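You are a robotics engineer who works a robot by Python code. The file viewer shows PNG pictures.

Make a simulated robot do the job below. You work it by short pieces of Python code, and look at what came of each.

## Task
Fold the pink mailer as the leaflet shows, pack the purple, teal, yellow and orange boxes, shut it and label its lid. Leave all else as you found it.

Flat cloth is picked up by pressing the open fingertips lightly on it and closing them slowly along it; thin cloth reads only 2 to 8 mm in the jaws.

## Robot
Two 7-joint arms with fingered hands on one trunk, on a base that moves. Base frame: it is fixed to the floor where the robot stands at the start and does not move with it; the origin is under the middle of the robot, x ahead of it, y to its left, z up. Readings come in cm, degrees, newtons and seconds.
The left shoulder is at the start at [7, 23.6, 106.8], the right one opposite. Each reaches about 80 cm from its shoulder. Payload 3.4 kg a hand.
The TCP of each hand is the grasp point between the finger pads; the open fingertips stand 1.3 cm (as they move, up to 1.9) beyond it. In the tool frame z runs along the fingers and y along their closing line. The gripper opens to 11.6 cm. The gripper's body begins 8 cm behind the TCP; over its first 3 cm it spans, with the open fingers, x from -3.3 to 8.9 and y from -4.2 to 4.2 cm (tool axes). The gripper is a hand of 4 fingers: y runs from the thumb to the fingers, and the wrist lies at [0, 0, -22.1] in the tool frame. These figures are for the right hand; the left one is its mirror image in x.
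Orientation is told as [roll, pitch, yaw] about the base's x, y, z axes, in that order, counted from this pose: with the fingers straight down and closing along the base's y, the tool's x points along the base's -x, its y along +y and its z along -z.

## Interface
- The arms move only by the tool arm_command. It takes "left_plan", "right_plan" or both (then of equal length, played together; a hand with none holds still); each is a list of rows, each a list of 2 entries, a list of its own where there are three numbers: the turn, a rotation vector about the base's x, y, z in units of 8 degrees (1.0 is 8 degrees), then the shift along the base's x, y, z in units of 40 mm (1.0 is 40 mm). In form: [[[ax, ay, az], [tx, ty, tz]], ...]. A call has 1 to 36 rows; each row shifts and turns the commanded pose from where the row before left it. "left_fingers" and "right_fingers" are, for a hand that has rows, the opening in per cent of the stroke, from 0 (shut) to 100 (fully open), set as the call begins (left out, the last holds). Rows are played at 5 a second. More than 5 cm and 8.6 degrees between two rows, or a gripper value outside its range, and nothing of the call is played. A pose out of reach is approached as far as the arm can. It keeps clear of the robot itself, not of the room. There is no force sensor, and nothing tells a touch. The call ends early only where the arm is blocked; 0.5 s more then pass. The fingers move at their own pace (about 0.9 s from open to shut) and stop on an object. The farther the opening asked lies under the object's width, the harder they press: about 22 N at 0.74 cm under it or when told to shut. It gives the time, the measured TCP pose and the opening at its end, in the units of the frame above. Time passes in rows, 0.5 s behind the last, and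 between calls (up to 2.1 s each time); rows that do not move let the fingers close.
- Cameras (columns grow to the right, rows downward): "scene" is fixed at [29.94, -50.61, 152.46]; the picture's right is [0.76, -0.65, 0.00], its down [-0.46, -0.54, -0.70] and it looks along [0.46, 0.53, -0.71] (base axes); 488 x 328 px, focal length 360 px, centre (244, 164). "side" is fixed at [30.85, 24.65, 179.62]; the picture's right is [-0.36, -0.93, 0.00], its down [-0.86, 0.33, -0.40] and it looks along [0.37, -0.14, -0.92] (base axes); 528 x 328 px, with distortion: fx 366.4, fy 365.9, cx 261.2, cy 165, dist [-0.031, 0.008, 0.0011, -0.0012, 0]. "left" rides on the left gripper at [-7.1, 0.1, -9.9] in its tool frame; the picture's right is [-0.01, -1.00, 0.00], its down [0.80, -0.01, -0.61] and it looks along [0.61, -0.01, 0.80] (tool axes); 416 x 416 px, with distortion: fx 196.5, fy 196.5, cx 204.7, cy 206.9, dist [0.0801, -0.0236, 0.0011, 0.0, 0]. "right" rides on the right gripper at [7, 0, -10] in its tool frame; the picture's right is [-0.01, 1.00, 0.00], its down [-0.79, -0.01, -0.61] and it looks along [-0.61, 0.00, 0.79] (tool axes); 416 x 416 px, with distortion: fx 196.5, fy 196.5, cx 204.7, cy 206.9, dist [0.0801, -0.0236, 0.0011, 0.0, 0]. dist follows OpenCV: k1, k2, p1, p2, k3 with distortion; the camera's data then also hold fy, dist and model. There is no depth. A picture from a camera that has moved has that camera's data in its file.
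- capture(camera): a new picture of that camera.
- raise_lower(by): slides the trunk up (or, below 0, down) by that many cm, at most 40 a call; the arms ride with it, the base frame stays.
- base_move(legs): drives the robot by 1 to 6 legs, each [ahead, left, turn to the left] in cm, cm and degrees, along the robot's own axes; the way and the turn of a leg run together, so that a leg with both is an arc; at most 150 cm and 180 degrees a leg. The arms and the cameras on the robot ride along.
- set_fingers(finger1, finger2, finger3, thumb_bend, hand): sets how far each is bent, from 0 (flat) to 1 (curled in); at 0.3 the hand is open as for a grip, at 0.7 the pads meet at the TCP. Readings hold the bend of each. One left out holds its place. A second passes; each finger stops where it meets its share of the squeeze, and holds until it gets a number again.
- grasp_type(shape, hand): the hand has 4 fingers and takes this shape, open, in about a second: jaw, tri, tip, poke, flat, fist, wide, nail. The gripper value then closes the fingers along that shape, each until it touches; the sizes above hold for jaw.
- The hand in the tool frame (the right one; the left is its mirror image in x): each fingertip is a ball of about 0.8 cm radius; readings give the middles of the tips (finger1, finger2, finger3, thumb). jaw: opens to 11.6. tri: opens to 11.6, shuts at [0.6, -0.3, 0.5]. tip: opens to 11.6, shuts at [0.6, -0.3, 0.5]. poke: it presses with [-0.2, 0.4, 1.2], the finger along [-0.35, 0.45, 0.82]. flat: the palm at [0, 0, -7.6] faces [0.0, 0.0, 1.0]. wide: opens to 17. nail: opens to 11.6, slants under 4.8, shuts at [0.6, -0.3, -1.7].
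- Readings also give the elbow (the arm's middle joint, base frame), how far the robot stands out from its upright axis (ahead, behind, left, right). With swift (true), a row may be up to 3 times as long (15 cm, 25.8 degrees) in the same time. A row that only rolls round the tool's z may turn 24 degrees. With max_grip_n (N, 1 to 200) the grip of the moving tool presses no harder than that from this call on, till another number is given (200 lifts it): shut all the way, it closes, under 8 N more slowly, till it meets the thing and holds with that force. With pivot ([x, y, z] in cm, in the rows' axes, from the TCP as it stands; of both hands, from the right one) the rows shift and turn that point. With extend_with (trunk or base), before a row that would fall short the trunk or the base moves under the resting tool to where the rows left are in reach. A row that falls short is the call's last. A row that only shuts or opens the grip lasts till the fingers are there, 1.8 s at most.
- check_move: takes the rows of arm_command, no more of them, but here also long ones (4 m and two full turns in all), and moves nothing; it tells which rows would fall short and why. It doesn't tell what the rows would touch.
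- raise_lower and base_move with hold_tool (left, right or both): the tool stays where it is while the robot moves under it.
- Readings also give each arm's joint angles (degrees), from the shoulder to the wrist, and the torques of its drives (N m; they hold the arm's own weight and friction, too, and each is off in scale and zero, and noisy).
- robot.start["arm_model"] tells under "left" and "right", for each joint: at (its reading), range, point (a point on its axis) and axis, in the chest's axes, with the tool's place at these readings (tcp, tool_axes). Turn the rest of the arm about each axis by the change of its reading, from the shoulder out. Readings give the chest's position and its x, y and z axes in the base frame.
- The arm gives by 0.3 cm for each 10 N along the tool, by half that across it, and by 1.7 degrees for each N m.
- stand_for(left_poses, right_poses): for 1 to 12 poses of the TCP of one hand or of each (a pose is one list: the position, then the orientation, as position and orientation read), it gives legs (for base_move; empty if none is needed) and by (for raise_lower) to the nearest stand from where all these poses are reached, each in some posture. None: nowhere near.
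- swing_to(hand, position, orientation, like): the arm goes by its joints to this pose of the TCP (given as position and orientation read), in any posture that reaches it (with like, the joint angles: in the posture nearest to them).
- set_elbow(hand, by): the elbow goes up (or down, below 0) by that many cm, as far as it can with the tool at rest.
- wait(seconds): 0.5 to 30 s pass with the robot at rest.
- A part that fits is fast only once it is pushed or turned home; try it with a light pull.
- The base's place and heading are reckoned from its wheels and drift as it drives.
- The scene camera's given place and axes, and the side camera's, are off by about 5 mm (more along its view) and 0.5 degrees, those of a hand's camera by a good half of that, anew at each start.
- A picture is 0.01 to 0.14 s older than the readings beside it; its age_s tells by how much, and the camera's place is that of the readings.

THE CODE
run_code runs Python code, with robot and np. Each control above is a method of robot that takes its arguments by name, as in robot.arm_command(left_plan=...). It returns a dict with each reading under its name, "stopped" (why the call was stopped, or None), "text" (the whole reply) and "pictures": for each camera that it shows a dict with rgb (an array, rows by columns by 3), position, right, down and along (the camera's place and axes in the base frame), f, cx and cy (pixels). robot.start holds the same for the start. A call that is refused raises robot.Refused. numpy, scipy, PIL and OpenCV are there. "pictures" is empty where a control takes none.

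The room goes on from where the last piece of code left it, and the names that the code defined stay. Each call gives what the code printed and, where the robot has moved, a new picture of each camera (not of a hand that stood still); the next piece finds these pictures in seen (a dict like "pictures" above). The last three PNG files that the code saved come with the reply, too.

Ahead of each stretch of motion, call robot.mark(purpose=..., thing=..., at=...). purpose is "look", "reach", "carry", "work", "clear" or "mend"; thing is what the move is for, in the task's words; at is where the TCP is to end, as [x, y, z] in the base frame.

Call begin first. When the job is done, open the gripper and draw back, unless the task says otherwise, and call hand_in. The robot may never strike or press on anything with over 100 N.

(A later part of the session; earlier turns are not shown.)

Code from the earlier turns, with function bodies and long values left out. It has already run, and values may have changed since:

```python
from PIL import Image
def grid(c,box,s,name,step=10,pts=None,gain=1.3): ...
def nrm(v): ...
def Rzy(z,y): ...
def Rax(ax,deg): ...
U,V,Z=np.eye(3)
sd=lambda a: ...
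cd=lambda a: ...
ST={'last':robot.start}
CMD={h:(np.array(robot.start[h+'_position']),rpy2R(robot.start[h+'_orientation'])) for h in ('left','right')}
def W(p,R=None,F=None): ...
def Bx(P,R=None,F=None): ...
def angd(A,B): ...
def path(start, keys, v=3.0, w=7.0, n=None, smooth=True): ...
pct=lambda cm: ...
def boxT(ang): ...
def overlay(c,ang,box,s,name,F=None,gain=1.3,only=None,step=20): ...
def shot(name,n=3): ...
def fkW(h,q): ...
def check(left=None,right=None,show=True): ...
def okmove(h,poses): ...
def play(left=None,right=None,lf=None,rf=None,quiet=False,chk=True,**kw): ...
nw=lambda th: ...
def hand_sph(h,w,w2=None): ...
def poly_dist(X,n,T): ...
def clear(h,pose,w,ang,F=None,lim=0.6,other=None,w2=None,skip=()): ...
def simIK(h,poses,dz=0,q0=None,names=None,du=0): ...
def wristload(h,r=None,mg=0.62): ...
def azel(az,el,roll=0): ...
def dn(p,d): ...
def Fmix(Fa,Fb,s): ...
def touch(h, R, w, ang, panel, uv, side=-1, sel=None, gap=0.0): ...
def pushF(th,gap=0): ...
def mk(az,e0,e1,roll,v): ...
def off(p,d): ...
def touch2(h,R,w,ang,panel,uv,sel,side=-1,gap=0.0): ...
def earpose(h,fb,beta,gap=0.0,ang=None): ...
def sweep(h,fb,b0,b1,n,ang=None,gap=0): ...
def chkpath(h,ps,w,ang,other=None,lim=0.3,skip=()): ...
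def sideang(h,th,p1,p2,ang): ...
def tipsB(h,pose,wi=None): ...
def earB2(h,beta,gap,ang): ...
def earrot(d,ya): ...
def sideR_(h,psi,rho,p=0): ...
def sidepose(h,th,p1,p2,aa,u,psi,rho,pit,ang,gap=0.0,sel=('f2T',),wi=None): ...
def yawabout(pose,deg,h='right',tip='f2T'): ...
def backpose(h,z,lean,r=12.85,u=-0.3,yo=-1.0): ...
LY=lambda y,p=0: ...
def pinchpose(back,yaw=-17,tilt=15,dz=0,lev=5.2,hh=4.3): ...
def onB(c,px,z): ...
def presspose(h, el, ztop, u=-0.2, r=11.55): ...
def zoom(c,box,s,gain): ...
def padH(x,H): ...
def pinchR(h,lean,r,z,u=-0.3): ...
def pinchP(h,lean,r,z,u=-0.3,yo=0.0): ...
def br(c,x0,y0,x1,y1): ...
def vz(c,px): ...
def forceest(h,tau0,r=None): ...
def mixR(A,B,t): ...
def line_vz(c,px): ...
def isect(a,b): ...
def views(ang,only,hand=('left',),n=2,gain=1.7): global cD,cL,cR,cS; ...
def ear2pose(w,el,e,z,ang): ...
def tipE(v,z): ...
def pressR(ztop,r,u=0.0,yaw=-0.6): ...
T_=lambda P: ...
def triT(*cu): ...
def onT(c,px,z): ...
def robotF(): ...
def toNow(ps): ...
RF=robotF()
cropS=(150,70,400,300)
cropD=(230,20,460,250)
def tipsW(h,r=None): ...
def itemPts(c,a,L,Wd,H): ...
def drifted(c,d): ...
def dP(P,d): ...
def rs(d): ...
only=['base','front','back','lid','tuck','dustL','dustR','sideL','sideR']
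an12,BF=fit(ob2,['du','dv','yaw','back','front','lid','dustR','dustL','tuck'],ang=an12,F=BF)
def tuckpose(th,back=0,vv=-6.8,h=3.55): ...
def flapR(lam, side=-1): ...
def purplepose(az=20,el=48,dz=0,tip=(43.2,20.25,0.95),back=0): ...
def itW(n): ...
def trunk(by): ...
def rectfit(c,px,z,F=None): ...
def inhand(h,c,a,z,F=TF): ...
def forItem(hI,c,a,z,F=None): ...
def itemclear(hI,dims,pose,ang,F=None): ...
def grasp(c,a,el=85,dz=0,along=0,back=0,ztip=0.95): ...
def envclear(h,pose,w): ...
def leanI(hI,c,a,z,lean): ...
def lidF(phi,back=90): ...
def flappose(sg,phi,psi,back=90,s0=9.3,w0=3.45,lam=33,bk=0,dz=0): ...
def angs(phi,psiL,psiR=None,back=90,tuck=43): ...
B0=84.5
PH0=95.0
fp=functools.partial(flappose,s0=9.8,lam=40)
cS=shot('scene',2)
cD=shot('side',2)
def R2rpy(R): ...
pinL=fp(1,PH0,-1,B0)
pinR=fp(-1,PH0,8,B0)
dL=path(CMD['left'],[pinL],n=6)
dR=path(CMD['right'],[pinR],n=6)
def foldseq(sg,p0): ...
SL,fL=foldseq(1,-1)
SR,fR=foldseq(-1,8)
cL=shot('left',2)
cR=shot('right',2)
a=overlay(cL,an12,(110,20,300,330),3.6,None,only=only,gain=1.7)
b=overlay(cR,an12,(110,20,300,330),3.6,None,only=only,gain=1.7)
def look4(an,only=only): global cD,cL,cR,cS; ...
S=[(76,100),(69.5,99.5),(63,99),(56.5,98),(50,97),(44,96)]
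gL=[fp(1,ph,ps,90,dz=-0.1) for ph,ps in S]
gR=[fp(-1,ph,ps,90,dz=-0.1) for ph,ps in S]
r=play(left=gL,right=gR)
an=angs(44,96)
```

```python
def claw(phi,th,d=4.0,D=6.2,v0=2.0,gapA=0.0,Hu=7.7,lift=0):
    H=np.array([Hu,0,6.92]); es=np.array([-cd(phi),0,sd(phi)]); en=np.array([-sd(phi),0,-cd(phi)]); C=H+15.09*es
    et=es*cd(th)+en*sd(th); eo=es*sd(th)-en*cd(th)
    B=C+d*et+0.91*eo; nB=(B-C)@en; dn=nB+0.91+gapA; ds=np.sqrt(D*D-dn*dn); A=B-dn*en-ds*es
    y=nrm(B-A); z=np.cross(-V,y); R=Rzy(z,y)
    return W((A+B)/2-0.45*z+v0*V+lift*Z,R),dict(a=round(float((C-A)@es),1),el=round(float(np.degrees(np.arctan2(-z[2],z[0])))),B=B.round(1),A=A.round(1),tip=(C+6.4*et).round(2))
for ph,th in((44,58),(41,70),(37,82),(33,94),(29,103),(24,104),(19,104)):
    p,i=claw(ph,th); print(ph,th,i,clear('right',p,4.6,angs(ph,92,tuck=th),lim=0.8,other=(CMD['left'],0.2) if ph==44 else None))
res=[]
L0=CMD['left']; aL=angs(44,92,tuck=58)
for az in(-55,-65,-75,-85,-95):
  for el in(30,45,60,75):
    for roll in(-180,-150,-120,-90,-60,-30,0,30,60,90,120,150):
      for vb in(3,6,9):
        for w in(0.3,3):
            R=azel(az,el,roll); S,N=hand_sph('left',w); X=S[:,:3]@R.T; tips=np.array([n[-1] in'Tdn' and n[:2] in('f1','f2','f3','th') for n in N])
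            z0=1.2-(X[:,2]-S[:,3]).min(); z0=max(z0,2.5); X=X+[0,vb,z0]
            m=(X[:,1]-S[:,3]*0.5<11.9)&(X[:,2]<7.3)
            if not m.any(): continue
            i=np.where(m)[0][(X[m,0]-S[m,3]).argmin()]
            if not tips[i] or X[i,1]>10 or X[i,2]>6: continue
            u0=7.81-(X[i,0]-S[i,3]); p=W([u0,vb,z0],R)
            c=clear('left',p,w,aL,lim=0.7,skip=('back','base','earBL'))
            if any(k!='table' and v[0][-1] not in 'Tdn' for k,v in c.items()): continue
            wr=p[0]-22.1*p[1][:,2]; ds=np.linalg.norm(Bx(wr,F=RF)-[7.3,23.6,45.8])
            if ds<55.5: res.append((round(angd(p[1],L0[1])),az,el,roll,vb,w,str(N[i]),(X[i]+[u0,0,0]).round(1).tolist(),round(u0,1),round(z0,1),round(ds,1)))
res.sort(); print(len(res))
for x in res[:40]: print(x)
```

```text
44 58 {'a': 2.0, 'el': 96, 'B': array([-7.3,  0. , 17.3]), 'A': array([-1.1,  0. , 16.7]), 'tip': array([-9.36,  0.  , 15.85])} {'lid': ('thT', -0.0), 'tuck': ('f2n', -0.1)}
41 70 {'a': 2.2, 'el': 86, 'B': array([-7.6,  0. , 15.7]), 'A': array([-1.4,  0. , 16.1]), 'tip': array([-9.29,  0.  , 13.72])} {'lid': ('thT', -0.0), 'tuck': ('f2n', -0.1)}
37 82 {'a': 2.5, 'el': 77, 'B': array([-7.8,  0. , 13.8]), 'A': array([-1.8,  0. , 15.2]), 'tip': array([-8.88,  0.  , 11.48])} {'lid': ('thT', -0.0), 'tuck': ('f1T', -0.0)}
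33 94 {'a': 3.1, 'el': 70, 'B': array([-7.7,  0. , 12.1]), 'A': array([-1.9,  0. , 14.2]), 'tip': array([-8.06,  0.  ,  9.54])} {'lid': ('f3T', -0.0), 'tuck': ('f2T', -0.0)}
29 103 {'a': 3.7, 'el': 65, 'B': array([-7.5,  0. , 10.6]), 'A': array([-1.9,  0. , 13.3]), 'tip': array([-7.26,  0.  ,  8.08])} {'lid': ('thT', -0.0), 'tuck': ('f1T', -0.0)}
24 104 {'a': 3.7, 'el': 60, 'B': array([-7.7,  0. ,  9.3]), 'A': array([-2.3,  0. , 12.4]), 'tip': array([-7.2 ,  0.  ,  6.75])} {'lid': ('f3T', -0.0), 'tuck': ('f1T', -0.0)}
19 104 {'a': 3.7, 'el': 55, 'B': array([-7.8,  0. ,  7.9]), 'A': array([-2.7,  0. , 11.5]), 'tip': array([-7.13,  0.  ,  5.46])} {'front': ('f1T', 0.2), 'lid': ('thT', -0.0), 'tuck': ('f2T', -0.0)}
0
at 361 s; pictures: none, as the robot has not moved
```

```python
res=[]
for az in(-20,-35,-50,-65,-80,-95):
  for el in(15,30,45,60,75):
    for roll in range(-180,180,30):
      for vb in(3,6,8,10,12):
        for w in(0.3,4,8):
            R=azel(az,el,roll); S,N=hand_sph('left',w); X=S[:,:3]@R.T
            z0=0.9-(X[:,2]-S[:,3]).min(); z0=max(z0,2.5); X=X+[0,vb,z0]
            if z0>6: continue
            # push the hand forward until it first touches the box's outline
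            dv=np.maximum(X[:,1]-12.03,0); dz=np.maximum(X[:,2]-7.05,0); rr=S[:,3]**2-dv**2-dz**2; m=rr>0
            if not m.any(): continue
            f=np.where(m,X[:,0]-np.sqrt(np.maximum(rr,0)),99); i=f.argmin()
            if X[i,1]>10.8 or X[i,2]>6.3 or N[i][:2] not in('f1','f2','f3','th'): continue
            u0=7.81-f[i]; p=W([u0,vb,z0],R)
            wr=p[0]-22.1*p[1][:,2]; ds=np.linalg.norm(Bx(wr,F=RF)-[7.3,23.6,45.8])
            if ds>57: continue
            c=clear('left',p,w,aL,lim=0.5,skip=('back','base','earBL','sideL','spineL','innerL'))
            if any(k!='table' for k,v in c.items()): continue
            res.append((round(angd(p[1],L0[1])),az,el,roll,vb,w,str(N[i]),(X[i]+[u0,0,0]).round(1).tolist(),round(u0,1),round(z0,1),round(ds,1)))
res.sort(); print(len(res))
for x in res[:45]: print(x)
print(Bx(fkW('left',ST['last']['left_joint angles'])[2][1],F=RF))
```

```text
20
(61, -50, 30, 90, 10, 8, 'f1p', [8.9, 10.3, 4.6], np.float64(16.3), np.float64(3.9), np.float64(54.0))
(74, -65, 30, 90, 6, 4, 'f1p', [8.9, 8.1, 4.4], np.float64(15.3), np.float64(3.9), np.float64(56.6))
(74, -65, 30, 90, 8, 4, 'f1p', [8.9, 10.1, 4.4], np.float64(15.3), np.float64(3.9), np.float64(56.7))
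(80, -65, 45, 90, 3, 4, 'f1p', [8.9, 4.9, 5.1], np.float64(15.2), np.float64(3.4), np.float64(55.7))
(80, -65, 45, 90, 3, 8, 'f1p', [8.9, 4.9, 5.4], np.float64(15.9), np.float64(3.4), np.float64(56.3))
(80, -65, 45, 90, 6, 4, 'f1p', [8.9, 7.9, 5.1], np.float64(15.2), np.float64(3.4), np.float64(55.6))
(80, -65, 45, 90, 6, 8, 'f1p', [8.9, 7.9, 5.4], np.float64(15.9), np.float64(3.4), np.float64(56.2))
(80, -65, 45, 90, 8, 4, 'f1p', [8.9, 9.9, 5.1], np.float64(15.2), np.float64(3.4), np.float64(55.6))
(80, -65, 45, 90, 8, 8, 'f1p', [8.9, 9.9, 5.4], np.float64(15.9), np.float64(3.4), np.float64(56.2))
(149, -65, 45, -90, 3, 4, 'f3p', [8.9, 4.9, 5.1], np.float64(15.2), np.float64(3.4), np.float64(55.7))
(149, -65, 45, -90, 3, 8, 'f3p', [8.9, 4.9, 5.4], np.float64(15.9), np.float64(3.4), np.float64(56.3))
(149, -65, 45, -90, 6, 4, 'f3p', [8.9, 7.9, 5.1], np.float64(15.2), np.float64(3.4), np.float64(55.6))
(149, -65, 45, -90, 6, 8, 'f3p', [8.9, 7.9, 5.4], np.float64(15.9), np.float64(3.4), np.float64(56.2))
(149, -65, 45, -90, 8, 4, 'f3p', [8.9, 9.9, 5.1], np.float64(15.2), np.float64(3.4), np.float64(55.6))
(149, -65, 45, -90, 8, 8, 'f3p', [8.9, 9.9, 5.4], np.float64(15.9), np.float64(3.4), np.float64(56.2))
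(157, -65, 30, -90, 6, 4, 'f3p', [8.9, 8.1, 4.1], np.float64(15.3), np.float64(3.6), np.float64(56.7))
(157, -65, 30, -90, 8, 4, 'f3p', [8.9, 10.1, 4.1], np.float64(15.3), np.float64(3.6), np.float64(56.8))
(158, -95, 75, 150, 12, 4, 'f3T', [8.6, 8.6, 3.8], np.float64(9.1), np.float64(3.4), np.float64(54.2))
(161, -50, 30, -90, 10, 8, 'f3p', [8.9, 10.3, 4.3], np.float64(16.3), np.float64(3.6), np.float64(54.2))
(168, -50, 15, -90, 10, 8, 'f3p', [8.9, 10.3, 3.3], np.float64(16.3), np.float64(3.9), np.float64(56.3))
[ 6.96 23.86 45.74]
at 361 s; pictures: none, as the robot has not moved
```

```python
res=[]; Tb=boxT(aL)
for az in(-30,-60,-90,-120):
  for el in(60,70,80,90):
    if el==90 and az!=-90: continue
    for roll in range(-180,180,15):
      for vb in(8,10,11.5,13):
        for w in(0.3,3,5.5,8):
            R=azel(az,el,roll); S,N=hand_sph('left',w); X=S[:,:3]@R.T+[0,vb,4.0]
            if (X[:,2]-S[:,3]).min()<0.8: continue
            dv=np.maximum(X[:,1]-12.03,0); dz=np.maximum(X[:,2]-7.05,0); rr=S[:,3]**2-dv**2-dz**2; m=rr>0
            if not m.any(): continue
            f=np.where(m,X[:,0]-np.sqrt(np.maximum(rr,0)),99); i=f.argmin()
            if X[i,1]>10 or X[i,2]>6.0 or N[i][:2] not in('f1','f2','f3','th'): continue
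            u0=7.81-f[i]; p=W([u0,vb,4.0],R)
            wr=p[0]-22.1*p[1][:,2]; ds=np.linalg.norm(Bx(wr,F=RF)-[7.0,23.8,45.8])
            if ds>56: continue
            Xb=X+[u0,0,0]; cl=min((poly_dist(Xb,n,Tb)-S[:,3]).min() for n in('lid','dustL','sideL','tuck'))
            if cl<0.7: continue
            res.append((round(angd(p[1],L0[1])),az,el,roll,vb,w,str(N[i]),Xb[i].round(1).tolist(),'u0',round(float(u0),1),'ds',round(float(ds),1),'cl',round(float(cl),1),'cam',(-R[:,0]).round(1).tolist()))
res.sort(); print(len(res))
for x in res[:50]: print(*x)
```

```text
6
100 -120 80 -75 13 5.5 f1T [8.6, 9.1, 4.0] u0 7.5 ds 53.9 cl 0.9 cam [-0.7, -0.7, 0.2]
108 -120 70 -75 13 5.5 f1T [8.6, 9.1, 4.5] u0 7.4 ds 55.8 cl 0.8 cam [-0.7, -0.7, 0.3]
114 -120 70 -90 13 8 f1T [8.6, 8.9, 4.2] u0 5.4 ds 53.9 cl 0.7 cam [-0.5, -0.8, 0.3]
136 -120 70 90 13 8 f3T [8.6, 8.9, 4.2] u0 5.4 ds 53.9 cl 0.7 cam [0.5, 0.8, -0.3]
145 -120 70 105 13 5.5 f3T [8.6, 9.1, 4.5] u0 7.4 ds 55.8 cl 0.8 cam [0.7, 0.7, -0.3]
149 -120 80 105 13 5.5 f3T [8.6, 9.1, 4.0] u0 7.5 ds 53.9 cl 0.9 cam [0.7, 0.7, -0.2]
at 361 s; pictures: none, as the robot has not moved
```

```python
def stoppose(u0,vb=7.3,z0=4.3,el=58,beta=1.5):
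    z=Rax(V,beta)@np.array([0,-cd(el),-sd(el)]); x=nrm(-U-(-U@z)*z); return W([u0,vb,z0],Rzy(z,np.cross(z,x)))
p=stoppose(10.7); S,N=hand_sph('left',0.6); X=Bx(p[0]+S[:,:3]@p[1].T); d=poly_dist(X,'back',Tb)-S[:,3]
for i in d.argsort()[:8]: print(N[i],X[i].round(1),d[i].round(2))
print(clear('left',p,0.6,aL,lim=2.0), np.linalg.norm(Bx(p[0]-22.1*p[1][:,2],F=RF)-[7.0,23.8,45.8]), angd(p[1],CMD['left'][1]))
V0=6.0
R0=CMD['right']; bR=Bx(*R0); zb=bR[1][:,2]
c44,i44=claw(44,57,v0=V0); b44=Bx(*c44)
r1=W(bR[0]-4.5*zb+[0,-0.3,0.3],bR[1]); r2=W(bR[0]-9.5*zb+[0,-5.5,3.5],mixR(bR[1],b44[1],0.12)); r3=W([-10.5,-13,21.5],mixR(bR[1],b44[1],0.55)); r4=W(b44[0]+[-0.5,-3,4.2],mixR(bR[1],b44[1],0.96)); r5=W(b44[0]+[0,0,2.2],b44[1])
pR=path(R0,[(R0[0]-0.1*R0[1][:,2],R0[1],0.1),(*r1,2.2),r2,r3,r4,(*r5,2.0)],v=3.5,w=8); print(len(pR),okmove('right',pR+[c44]))
a44=angs(44,92,tuck=43)
chkpath('right',pR,4.6,a44,other=(CMD['left'],0.2),lim=1.0)
print(clear('right',c44,4.6,aL,other=(CMD['left'],0.2),lim=1.5))
print(clear('left',CMD['left'],0.2,angs(44,96,tuck=57),lim=1.5))
simIK('right',[r1,r2,r3,r4,c44]+[claw(ph,th,v0=V0)[0] for ph,th in((37,82),(29,103),(19,104))]);
```

```text
f2d [ 8.8 10.9  4.6] 0.14
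f2d [ 8.9 11.8  5.1] 0.16
f3d [8.8 6.1 6.6] 0.16
f2d [8.8 9.9 4.2] 0.16
f3d [8.8 6.1 5.5] 0.17
f2d [8.8 8.9 3.8] 0.17
f3T [8.8 6.1 4.5] 0.19
f2T [8.8 8.  3.3] 0.19
{'back': ('f2d', 0.1), 'lid': ('f3d', 0.2), 'earBL': ('f2d', 0.2), 'dustL': ('f2p', 1.6), 'sideL': ('f2d', 0.0), 'spineL': ('f2p', 0.7), 'innerL': ('f2d', 0.5)} 56.469530740518934 164.44528352355422
21 ('8', 'joint 4 at its end (1 is at the shoulder')
  row 0 [ -1.83 -10.39  11.17] {'lid': ('f2T', 0.6)}
  row 20 [-4.13  6.   19.68] {'tuck': ('f2n', 0.9)}
{'lid': ('f3T', -0.0), 'tuck': ('f1n', -0.0), 'hand': ('f2n', 'f2p', 1.7)}
{'lid': ('f2T', 0.7), 'tuck': ('body', 0.7), 'dustL': ('f1T', -0.0), 'sideL': ('thd', 1.3), 'spineL': ('thd', 1.3), 'innerL': ('thT', 1.3)}
right 0 err 0.0 0.0 q [ -9.  26. -60. 110. -84. -68.  11.] elb [-36. -34.  20.] wr [-18. -10.  13.]
right 1 err 0.0 0.0 q [-15.  50. -61. 135. -71. -67.  -1.] elb [-38. -44.  27.] wr [-24. -17.  20.]
right 2 err 11.2 13.0 q [ 25.  69. -50. 143.  31. -72. -61.] elb [-28. -50.  36.] wr [-10. -26.  35.]
right 3 err 0.0 0.0 q [ 92.  11. -96.  89.  96. -82. -97.] elb [ -5. -31.  46.] wr [ 8. -3. 44.]
right 4 err 0.0 0.0 q [  86.    1.  -97.   75.   94.  -84. -105.] elb [ -4. -26.  44.] wr [10.  0. 39.]
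right 5 err 0.0 0.0 q [  83.    4. -100.   93.   70.  -81.  -86.] elb [ -4. -27.  42.] wr [ 2.  2. 37.]
right 6 err 0.0 0.0 q [  77.    3. -102.   98.   50.  -84.  -77.] elb [ -5. -27.  39.] wr [-2.  2. 32.]
right 7 err 0.0 0.0 q [  67.    3. -103.   99.   31.  -90.  -73.] elb [ -7. -27.  35.] wr [-6.  3. 28.]
at 361 s; pictures: scene, side
```

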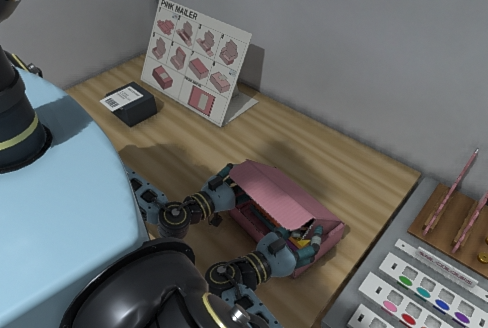

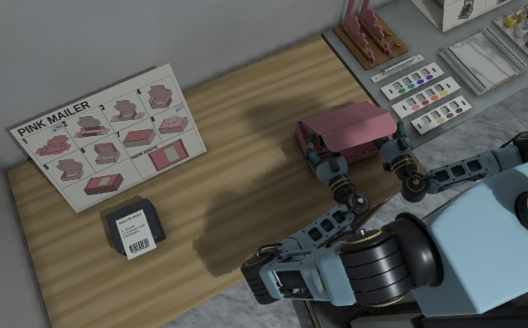

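```python
r1=W(bR[0]-4.6*zb+[0,-0.5,0.4],bR[1])
r2=W([-6.5,-17,13],mixR(bR[1],b44[1],0.12)); r3=W([0.5,-17.5,19.5],mixR(bR[1],b44[1],0.50)); r4=W([-2.0,-5,22.0],mixR(bR[1],b44[1],0.88)); r5=W(b44[0]+[0,0,2.4],b44[1])
pR=path(R0,[(R0[0]-0.1*R0[1][:,2],R0[1],0.1),(*r1,2.2),r2,r3,r4,(*r5,3.0),(*c44,1.0)],v=3.5,w=8); print(len(pR),okmove('right',pR))
chkpath('right',pR,4.6,a44,other=(CMD['left'],0.2),lim=1.2)
simIK('right',[r1,r2,r3,r4,c44]);
cl=[claw(ph,th,v0=V0)[0] for ph,th in((41,70),(37,82),(33,94),(29,103),(24,104),(19,104))]
print(okmove('right',pR[1::2]+[c44]+cl))
```

```text
24 ok
  row 0 [ -1.83 -10.39  11.17] {'lid': ('f2T', 0.6)}
  row 3 [ -6.49 -12.99  12.29] {'dustR': ('f1T', 0.4)}
  row 21 [-4.13  6.   19.51] {'tuck': ('f2n', 0.8)}
  row 22 [-4.13  6.   18.57] {'lid': ('f3T', 0.8), 'tuck': ('f2n', -0.2)}
  row 23 [-4.13  6.   17.48] {'lid': ('f3T', -0.0), 'tuck': ('f1T', -0.8), 'hand': ('f2n', 'f2p', 1.7)}
right 0 err 0.0 0.0 q [ -9.  26. -60. 110. -84. -69.  11.] elb [-36. -34.  20.] wr [-19. -10.  13.]
right 1 err 0.0 0.0 q [-11.  50. -56. 128. -66. -61.   2.] elb [-36. -44.  27.] wr [-20. -20.  18.]
right 2 err 0.0 0.0 q [ 32.  69. -52. 135.  37. -54. -69.] elb [-27. -50.  36.] wr [ -6. -28.  35.]
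right 3 err 0.0 0.0 q [ 89.  31. -92. 105.  88. -79. -95.] elb [ -9. -40.  45.] wr [  7. -13.  44.]
right 4 err 0.0 0.0 q [  86.    1.  -96.   75.   94.  -84. -104.] elb [ -4. -26.  43.] wr [10.  0. 39.]
ok
at 361 s; pictures: scene, side
```

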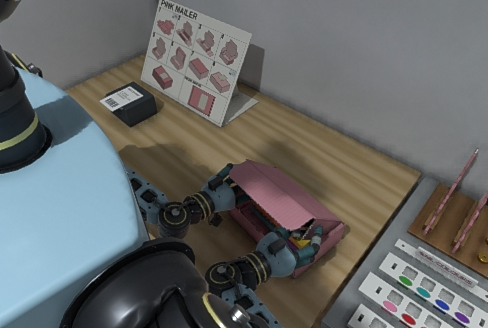

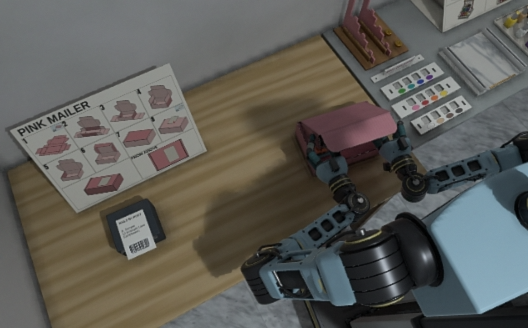

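```python
r1=W(bR[0]-6.0*zb+[0,-0.7,0.4],bR[1]); r2=W([-8.0,-17,13],mixR(bR[1],b44[1],0.10))
pR=path(R0,[(R0[0]-0.1*R0[1][:,2],R0[1],0.1),(*r1,2.4),r2,r3,r4,(*r5,3.0)],v=3.5,w=8); ok=okmove('right',pR); print(len(pR),ok)
chkpath('right',pR,4.6,a44,other=(CMD['left'],0.2),lim=1.2)
bad=[(k,c) for p in pR[1:] for k,c in clear('right',p,4.6,a44,lim=0.7).items()]; print(bad)
if ok=='ok' and not bad:
    robot.mark(purpose='reach',thing="lid's front tuck",at=[float(x) for x in c44[0].round(1)])
    r=play(right=pR,rf=pct(4.6))
    look4(a44)
```

```text
22 ok
  row 0 [ -1.83 -10.39  11.17] {'lid': ('f2T', 0.6)}
  row 21 [-4.13  6.   19.88] {'tuck': ('f2n', 1.1)}
[]
t 367.2 stopped None
left box [-1.79 10.34 11.37] z [ 1.    0.06 -0.07] y [ 0.06 -1.    0.07] err [-0.06 -0.06  0.21] 0.6 open 0.01 q [ 16.  37. -79. 108. -67. -75.  19.] elb [-34.  36.  24.] tau [4.15, 1.17, 1.56, 4.21, 0.09, -0.48, 0.15]
right box [-4.04  6.07 19.87] z [-0.11  0.   -0.99] y [-0.99 -0.    0.11] err [ 0.09  0.07 -0.01] 0.1 open 4.64 q [  84.    2.  -90.   76.   91.  -90. -103.] elb [-11. -23.  43.] tau [17.53, -0.99, 8.21, 0.73, 0.13, -0.02, 0.0]
at 367 s; pictures: scene, right, side, a.png, b.png
```

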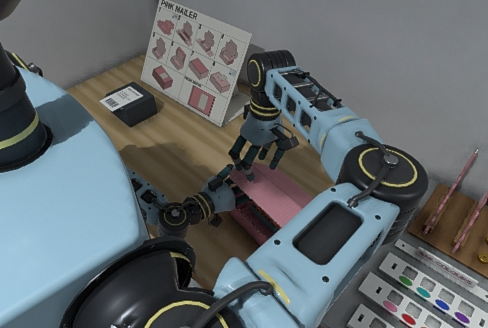

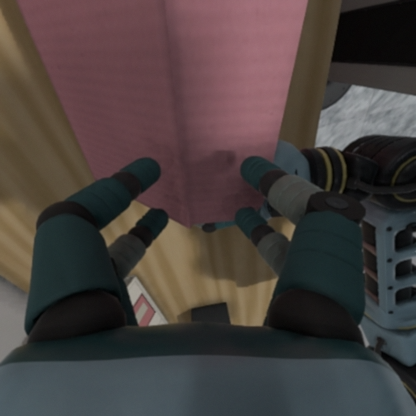

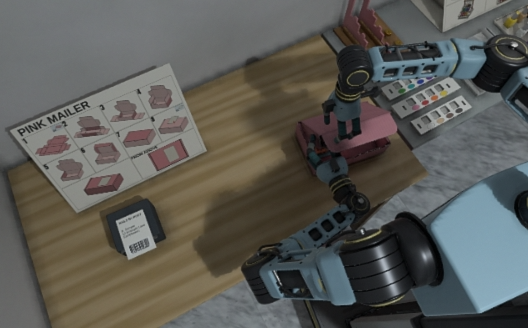

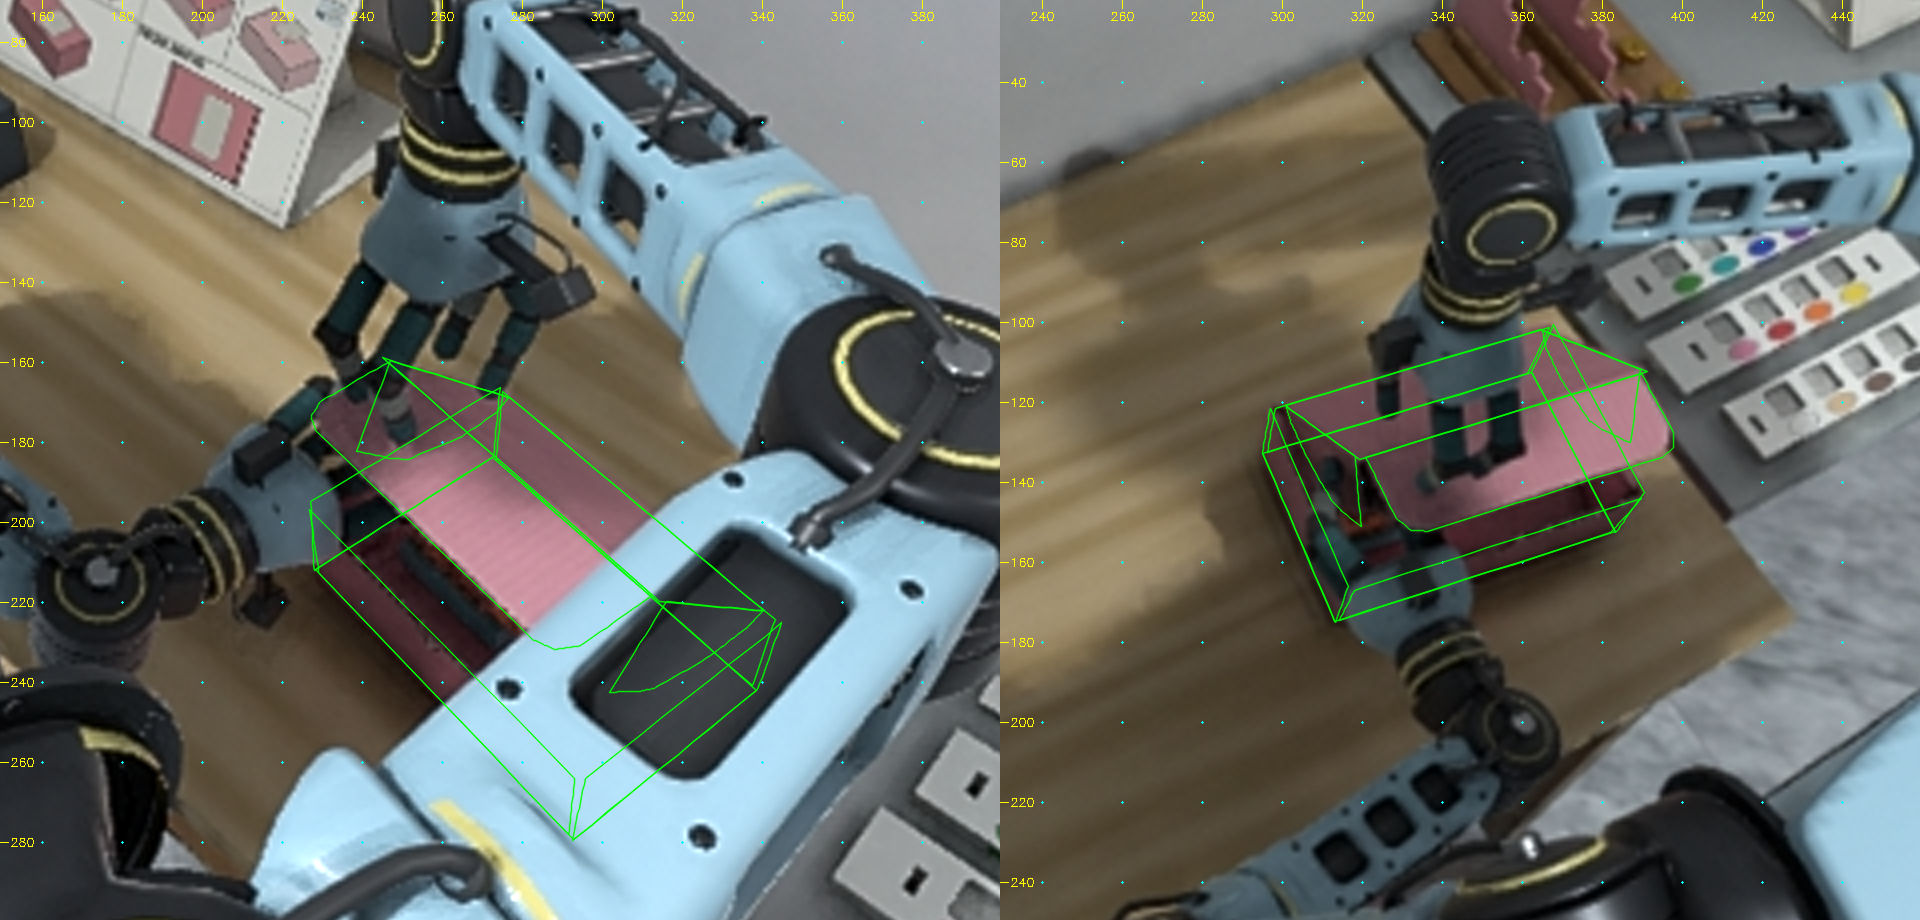

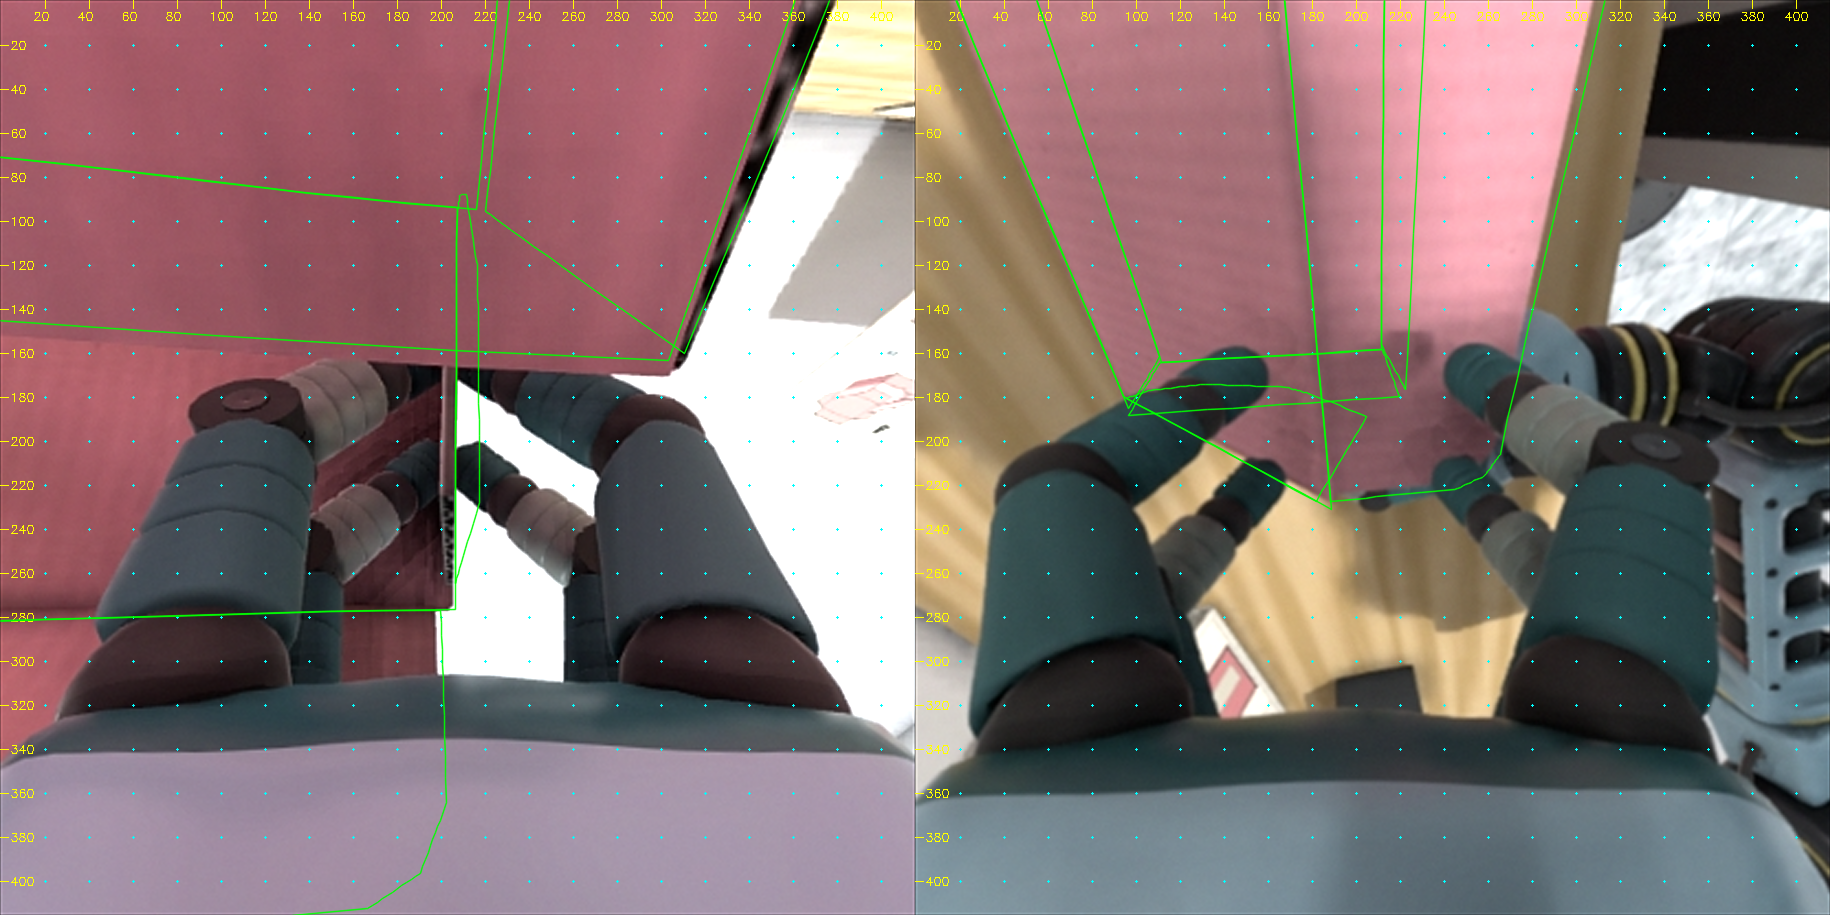

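```python
L0=CMD['left']; bL=Bx(*L0); zl=bL[1][:,2]
stp=stoppose(10.6); bS=Bx(*stp)
l1=W(bL[0]-6.0*zl+[0,0.7,0.4],bL[1])
print('direct'); simIK('left',[l1,W([-8,18,13],mixR(bL[1],bS[1],0.1)),W([0,23,13],mixR(bL[1],bS[1],0.4)),W([9,21,11],mixR(bL[1],bS[1],0.7)),W([13,13,8],mixR(bL[1],bS[1],0.95)),stp])
print('other way'); simIK('left',[l1,W([-8,19,13],azel(-5,12,80)),W([-2,26,13],azel(-25,40,20)),W([6,25,12],azel(-50,55,-60)),W([12,18,9],azel(-75,58,-140)),stp]);
```

```text
direct
left 0 err 0.0 0.0 q [ -8.  36. -62. 114. -82. -67.  15.] elb [-25.  36.  22.] wr [-17.   8.  14.]
left 1 err 0.0 0.0 q [ -7.  59. -62. 119. -86. -61.  24.] elb [-23.  44.  30.] wr [-15.  20.  13.]
left 2 err 0.0 0.0 q [  45.   73.  -97.   98. -127.  -42.   56.] elb [-15.  46.  38.] wr [ 1. 34. 15.]
left 3 err 0.0 0.0 q [  85.   42. -139.   61. -155.  -53.   73.] elb [-2. 36. 42.] wr [20. 33. 21.]
left 4 err 7.3 7.3 q [  84.   11. -146.   31. -163.  -62.   76.] elb [ 2. 22. 41.] wr [28. 17. 27.]
left 5 err 10.8 10.8 q [  86.    5. -146.   39. -163.  -53.   76.] elb [ 2. 19. 41.] wr [25.  9. 25.]
other way
left 0 err 0.0 0.0 q [ -8.  36. -62. 114. -82. -67.  15.] elb [-25.  36.  22.] wr [-17.   8.  14.]
left 1 err 0.0 0.0 q [ -9.  64. -58. 128. -68. -58.  29.] elb [-23.  46.  32.] wr [-15.  20.  18.]
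left 2 err 0.0 0.0 q [ 12.  86. -50. 125.  20. -19.  32.] elb [-19.  49.  42.] wr [-1. 30. 27.]
left 3 err 0.0 0.0 q [ 35.  60. -48.  94.  84. -54.  27.] elb [-12.  43.  34.] wr [15. 29. 30.]
left 4 err 0.0 0.0 q [ 53.  33. -55.  58.  87. -69.  73.] elb [-3. 32. 32.] wr [25. 21. 28.]
left 5 err 0.0 0.0 q [ 56.  13. -59.  38.  86. -70.  98.] elb [-2. 23. 32.] wr [25. 11. 23.]
at 367 s; pictures: none, as the robot has not moved
```

```python
def stoppose(u0,vb=8.3,z0=4.3,el=57,beta=1.0):
    z=Rax(V,beta)@np.array([0,-cd(el),-sd(el)]); x=nrm(U-(U@z)*z); return W([u0,vb,z0],Rzy(z,np.cross(z,x)))
stp=stoppose(10.55); bS=Bx(*stp); print(bS[1].round(2),angd(stp[1],L0[1]))
aH=angs(44,92,tuck=57)
print(clear('left',stp,0.6,aH,lim=2.5,other=(c44,4.6)))
l2=W([-8,18,13],mixR(bL[1],bS[1],0.10)); l3=W([1,22,12],mixR(bL[1],bS[1],0.5)); l4=W([11,18,8.5],mixR(bL[1],bS[1],0.92)); l5=stoppose(11.6,vb=10.5,z0=5.3)
pL=path(L0,[(L0[0]-0.1*L0[1][:,2],L0[1],0.1),(*l1,2.4),l2,l3,l4,(*l5,2.8)],v=3.5,w=8); print(len(pL),okmove('left',pL+[stp]))
chkpath('left',pL,3.5,aH,other=(c44,4.6),lim=1.5)
simIK('left',[l1,l2,l3,l4,l5,stp]);
```

```text
[[ 1.   -0.   -0.01]
 [-0.01 -0.84 -0.54]
 [-0.01  0.54 -0.84]] 91.76380357830114
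{'base': ('thn', 2.3), 'back': ('f1d', -0.0), 'lid': ('f1d', 0.0), 'earBL': ('thd', 0.0), 'dustL': ('cam', 1.8), 'sideL': ('thd', -0.1), 'spineL': ('thp', 1.4), 'innerL': ('thd', 0.4), 'table': ('f3n', 2.3)}
18 ok
  row 0 [-1.83 10.39 11.17] {'lid': ('f2T', 0.6), 'tuck': ('body', 0.7), 'dustL': ('thT', 1.3), 'sideL': ('thT', 1.4), 'spineL': ('thT', 1.4), 'hand': ('f2T', 'f3n', 1.5)}
  row 1 [-3.95 10.4  11.37] {'tuck': ('f2p', 0.9), 'dustL': ('thT', 1.4), 'hand': ('f2p', 'f1n', 1.7)}
  row 2 [-7.11 10.54 11.79] {'tuck': ('f2d', 0.8), 'hand': ('f2d', 'f2n', 1.6)}
  row 3 [-7.75 11.74 12.25] {'tuck': ('f2d', 0.3), 'hand': ('f2d', 'f2n', 1.2)}
  row 16 [11.44 13.59  6.5 ] {'back': ('f1T', 1.0), 'lid': ('f1T', 1.0), 'earBL': ('f1T', 1.1), 'dustL': ('f1T', 1.2), 'sideL': ('f1T', 1.0), 'spineL': ('f1T', 1.2), 'innerL': ('f1T', 1.2)}
  row 17 [11.6 10.5  5.3] {'back': ('f1T', 1.1), 'lid': ('f1d', 1.1), 'earBL': ('thT', 1.3), 'sideL': ('thT', 1.0)}
left 0 err 0.0 0.0 q [ -8.  36. -62. 114. -82. -67.  15.] elb [-25.  36.  22.] wr [-17.   8.  14.]
left 1 err 0.0 0.0 q [-10.  57. -57. 128. -66. -62.  19.] elb [-24.  44.  29.] wr [-15.  17.  18.]
left 2 err 0.0 0.0 q [ 23.  72. -55. 122.  26. -35. -20.] elb [-16.  46.  37.] wr [ 2. 24. 27.]
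left 3 err 0.0 0.0 q [ 54.  34. -59.  59.  90. -69. -81.] elb [-3. 33. 33.] wr [24. 22. 27.]
left 4 err 0.0 0.0 q [ 58.  15. -59.  34.  89. -72. -87.] elb [-1. 23. 33.] wr [27. 14. 24.]
left 5 err 0.0 0.0 q [ 56.  15. -60.  39.  88. -70. -83.] elb [-2. 24. 32.] wr [25. 12. 23.]
at 367 s; pictures: scene, side
```

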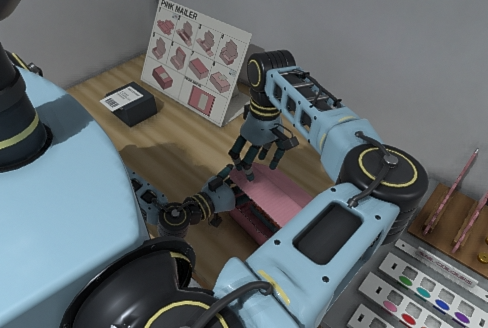

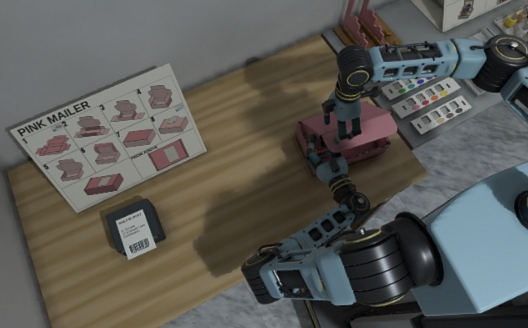

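```python
l1=W(bL[0]-6.2*zl+[0,0.9,-0.15],bL[1]); l2=W([-8.5,18,12],mixR(bL[1],bS[1],0.08)); l5=stoppose(11.4,vb=9.5,z0=4.8); l4=W([11.5,18,8.5],mixR(bL[1],bS[1],0.92))
pL=path(L0,[(L0[0]-0.1*L0[1][:,2],L0[1],0.1),(*l1,2.4),l2,l3,l4,(*l5,2.8)],v=3.5,w=8); ok=okmove('left',pL+[stp]); print(len(pL),ok)
chkpath('left',pL,3.5,aH,other=(c44,4.6),lim=1.0)
bad=[(k,c) for p in pL[1:] for k,c in clear('left',p,3.5,aH,lim=0.6).items()]; print(bad)
if ok=='ok' and not bad:
    r=play(right=path(CMD['right'],[c44],n=3),quiet=True)
    robot.mark(purpose='reach',thing="mailer's back wall",at=[float(x) for x in stp[0].round(1)])
    r=play(left=pL,lf=pct(3.5))
    print(r['right_fingertips']); look4(aH)
```

```text
19 ok
  row 0 [-1.83 10.39 11.17] {'lid': ('f2T', 0.6), 'tuck': ('body', 0.7), 'hand': ('f2T', 'f3n', 1.5)}
  row 1 [-3.74 10.43 11.23] {'tuck': ('f2p', 1.0), 'hand': ('f2p', 'f1n', 1.8)}
  row 2 [-6.92 10.63 11.36] {'hand': ('f2d', 'f2n', 1.9)}
  row 3 [-8.03 11.53 11.54] {'hand': ('f2d', 'f2n', 1.9)}
  row 18 [11.4  9.5  4.8] {'back': ('f1d', 0.9), 'lid': ('f1d', 0.9), 'earBL': ('thT', 0.9), 'sideL': ('thd', 0.8)}
[]
t 373.0 stopped None
left box [11.38  9.52  4.82] z [-0.02 -0.55 -0.83] y [-0.   -0.83  0.55] err [-0.02  0.02  0.02] 0.5 open 3.49 q [ 62.  18. -75.  39. 104. -66. -85.] elb [-16.  28.  34.] tau [12.62, 0.12, 2.87, 2.53, 0.57, -0.04, 0.11]
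right box [-4.14  6.05 17.38] z [-0.12 -0.   -0.99] y [-0.99  0.    0.12] err [-0.01  0.05 -0.1 ] 0.2 open 4.67 q [  82.    2.  -91.   76.   89.  -88. -104.] elb [-12. -23.  42.] tau [17.56, -1.61, 8.01, 0.57, 0.0, -0.01, 0.01]
[[1.85, 3.02, 0.53], [-1.84, 3.14, 0.39], [-1.95, -3.13, 0.48], [1.93, -3.04, 0.48]]
at 373 s; pictures: scene, right, left, side, a.png, b.png
```

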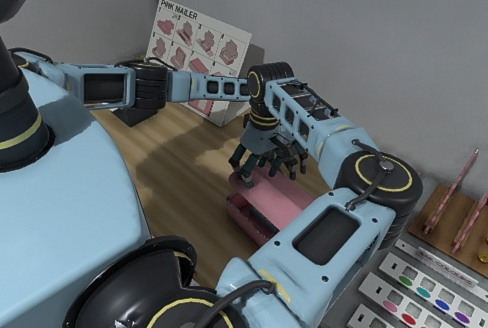

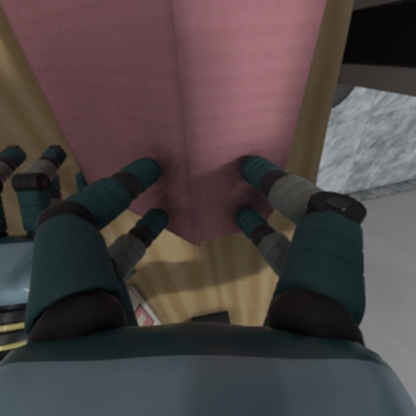

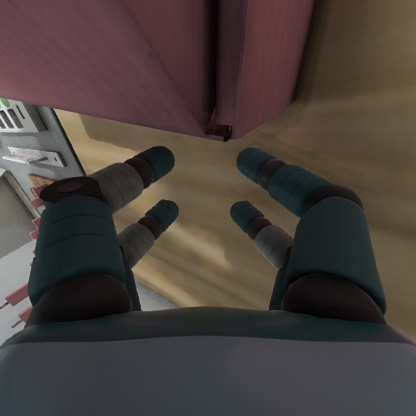

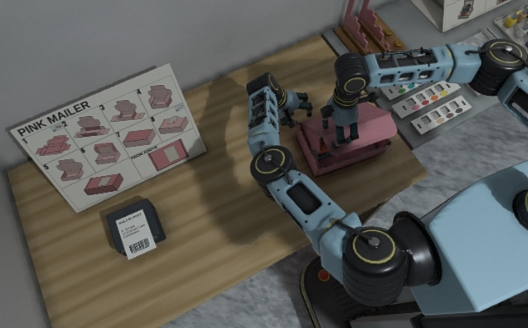

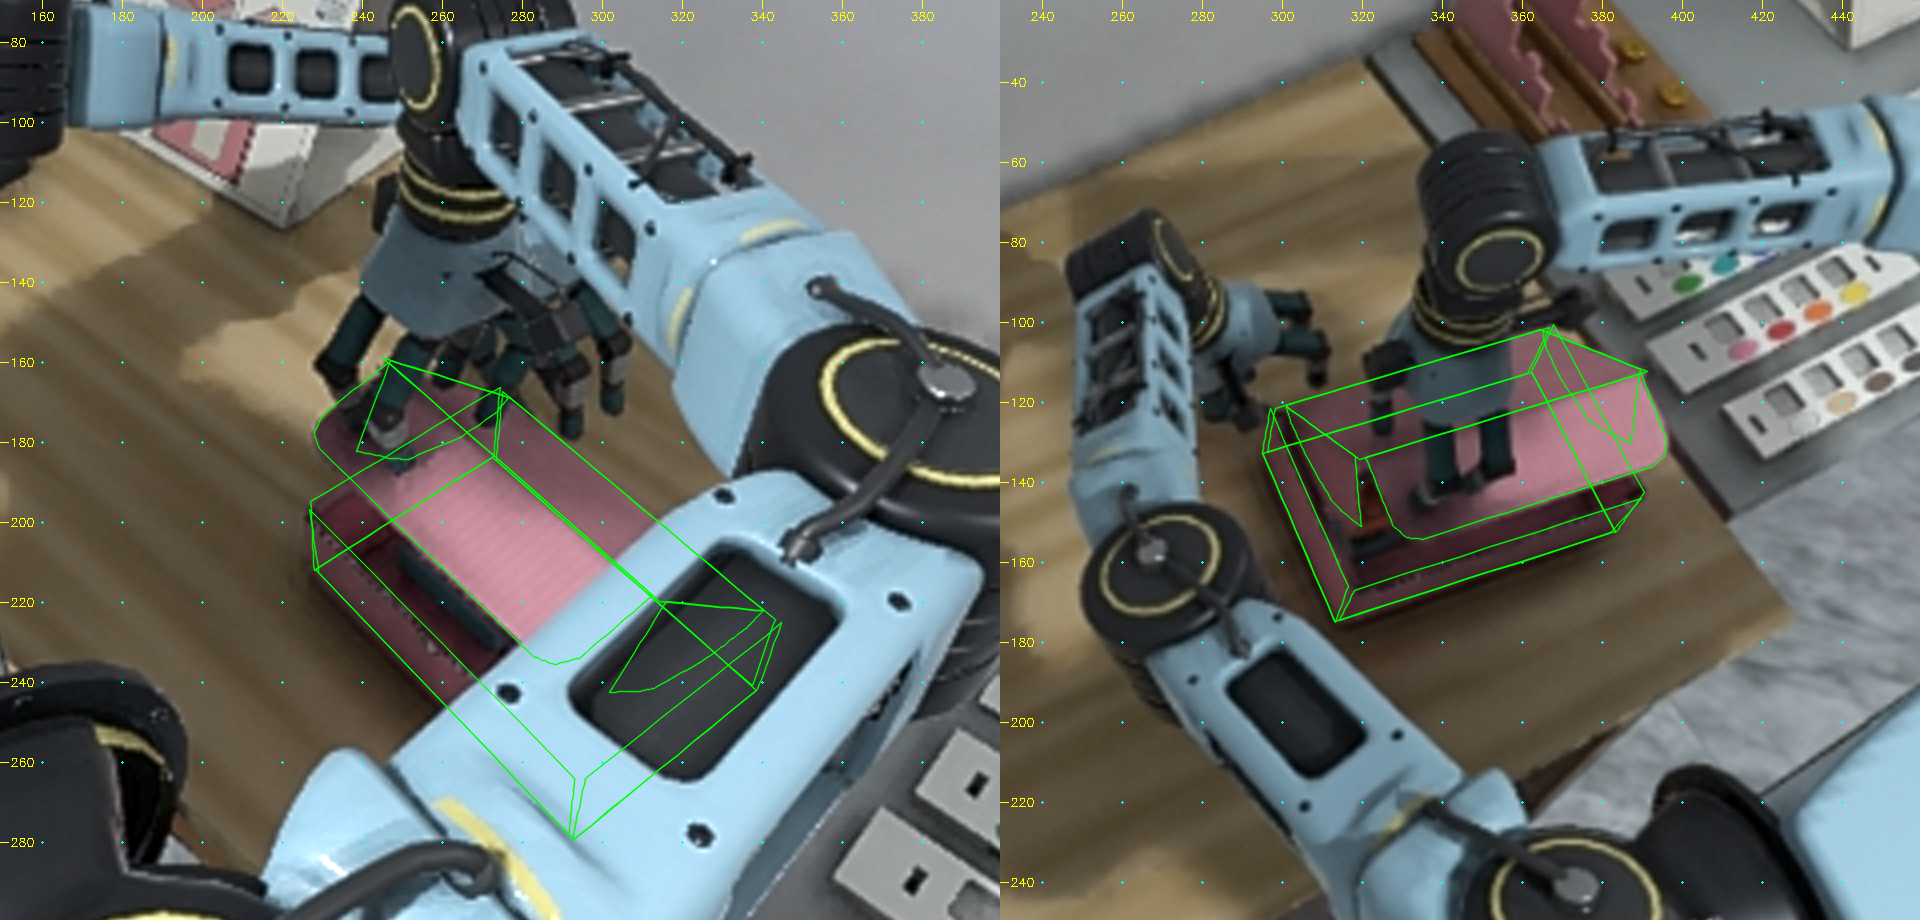

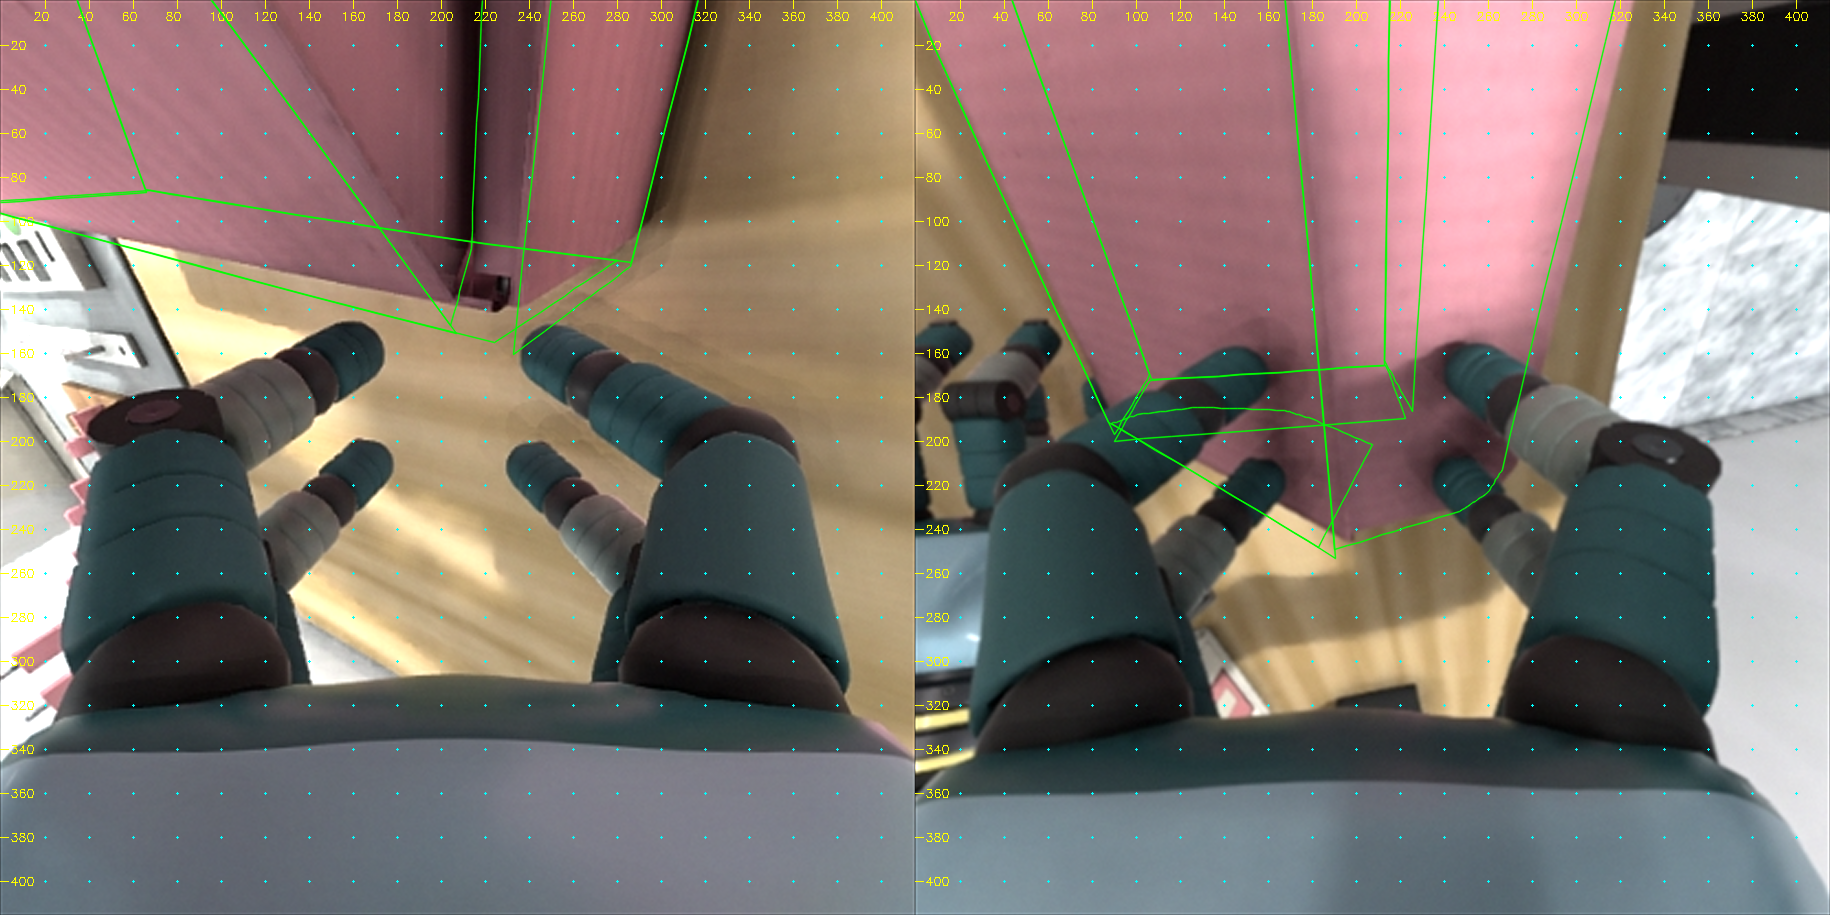

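```python
a=grid(cS,(215,150,300,250),9,None,gain=1.8); b=grid(cD,(285,95,405,195),9,None,gain=1.8); Image.fromarray(np.hstack([a,b])).save('a.png')
a=grid(cL,(0,0,330,170),3.2,None,gain=2.0,step=20); b=grid(cR,(0,0,330,260),3.2,None,gain=1.5,step=20); Image.fromarray(np.vstack([a,b])).save('b.png')
```

```text
at 373 s; pictures: a.png, b.png
```

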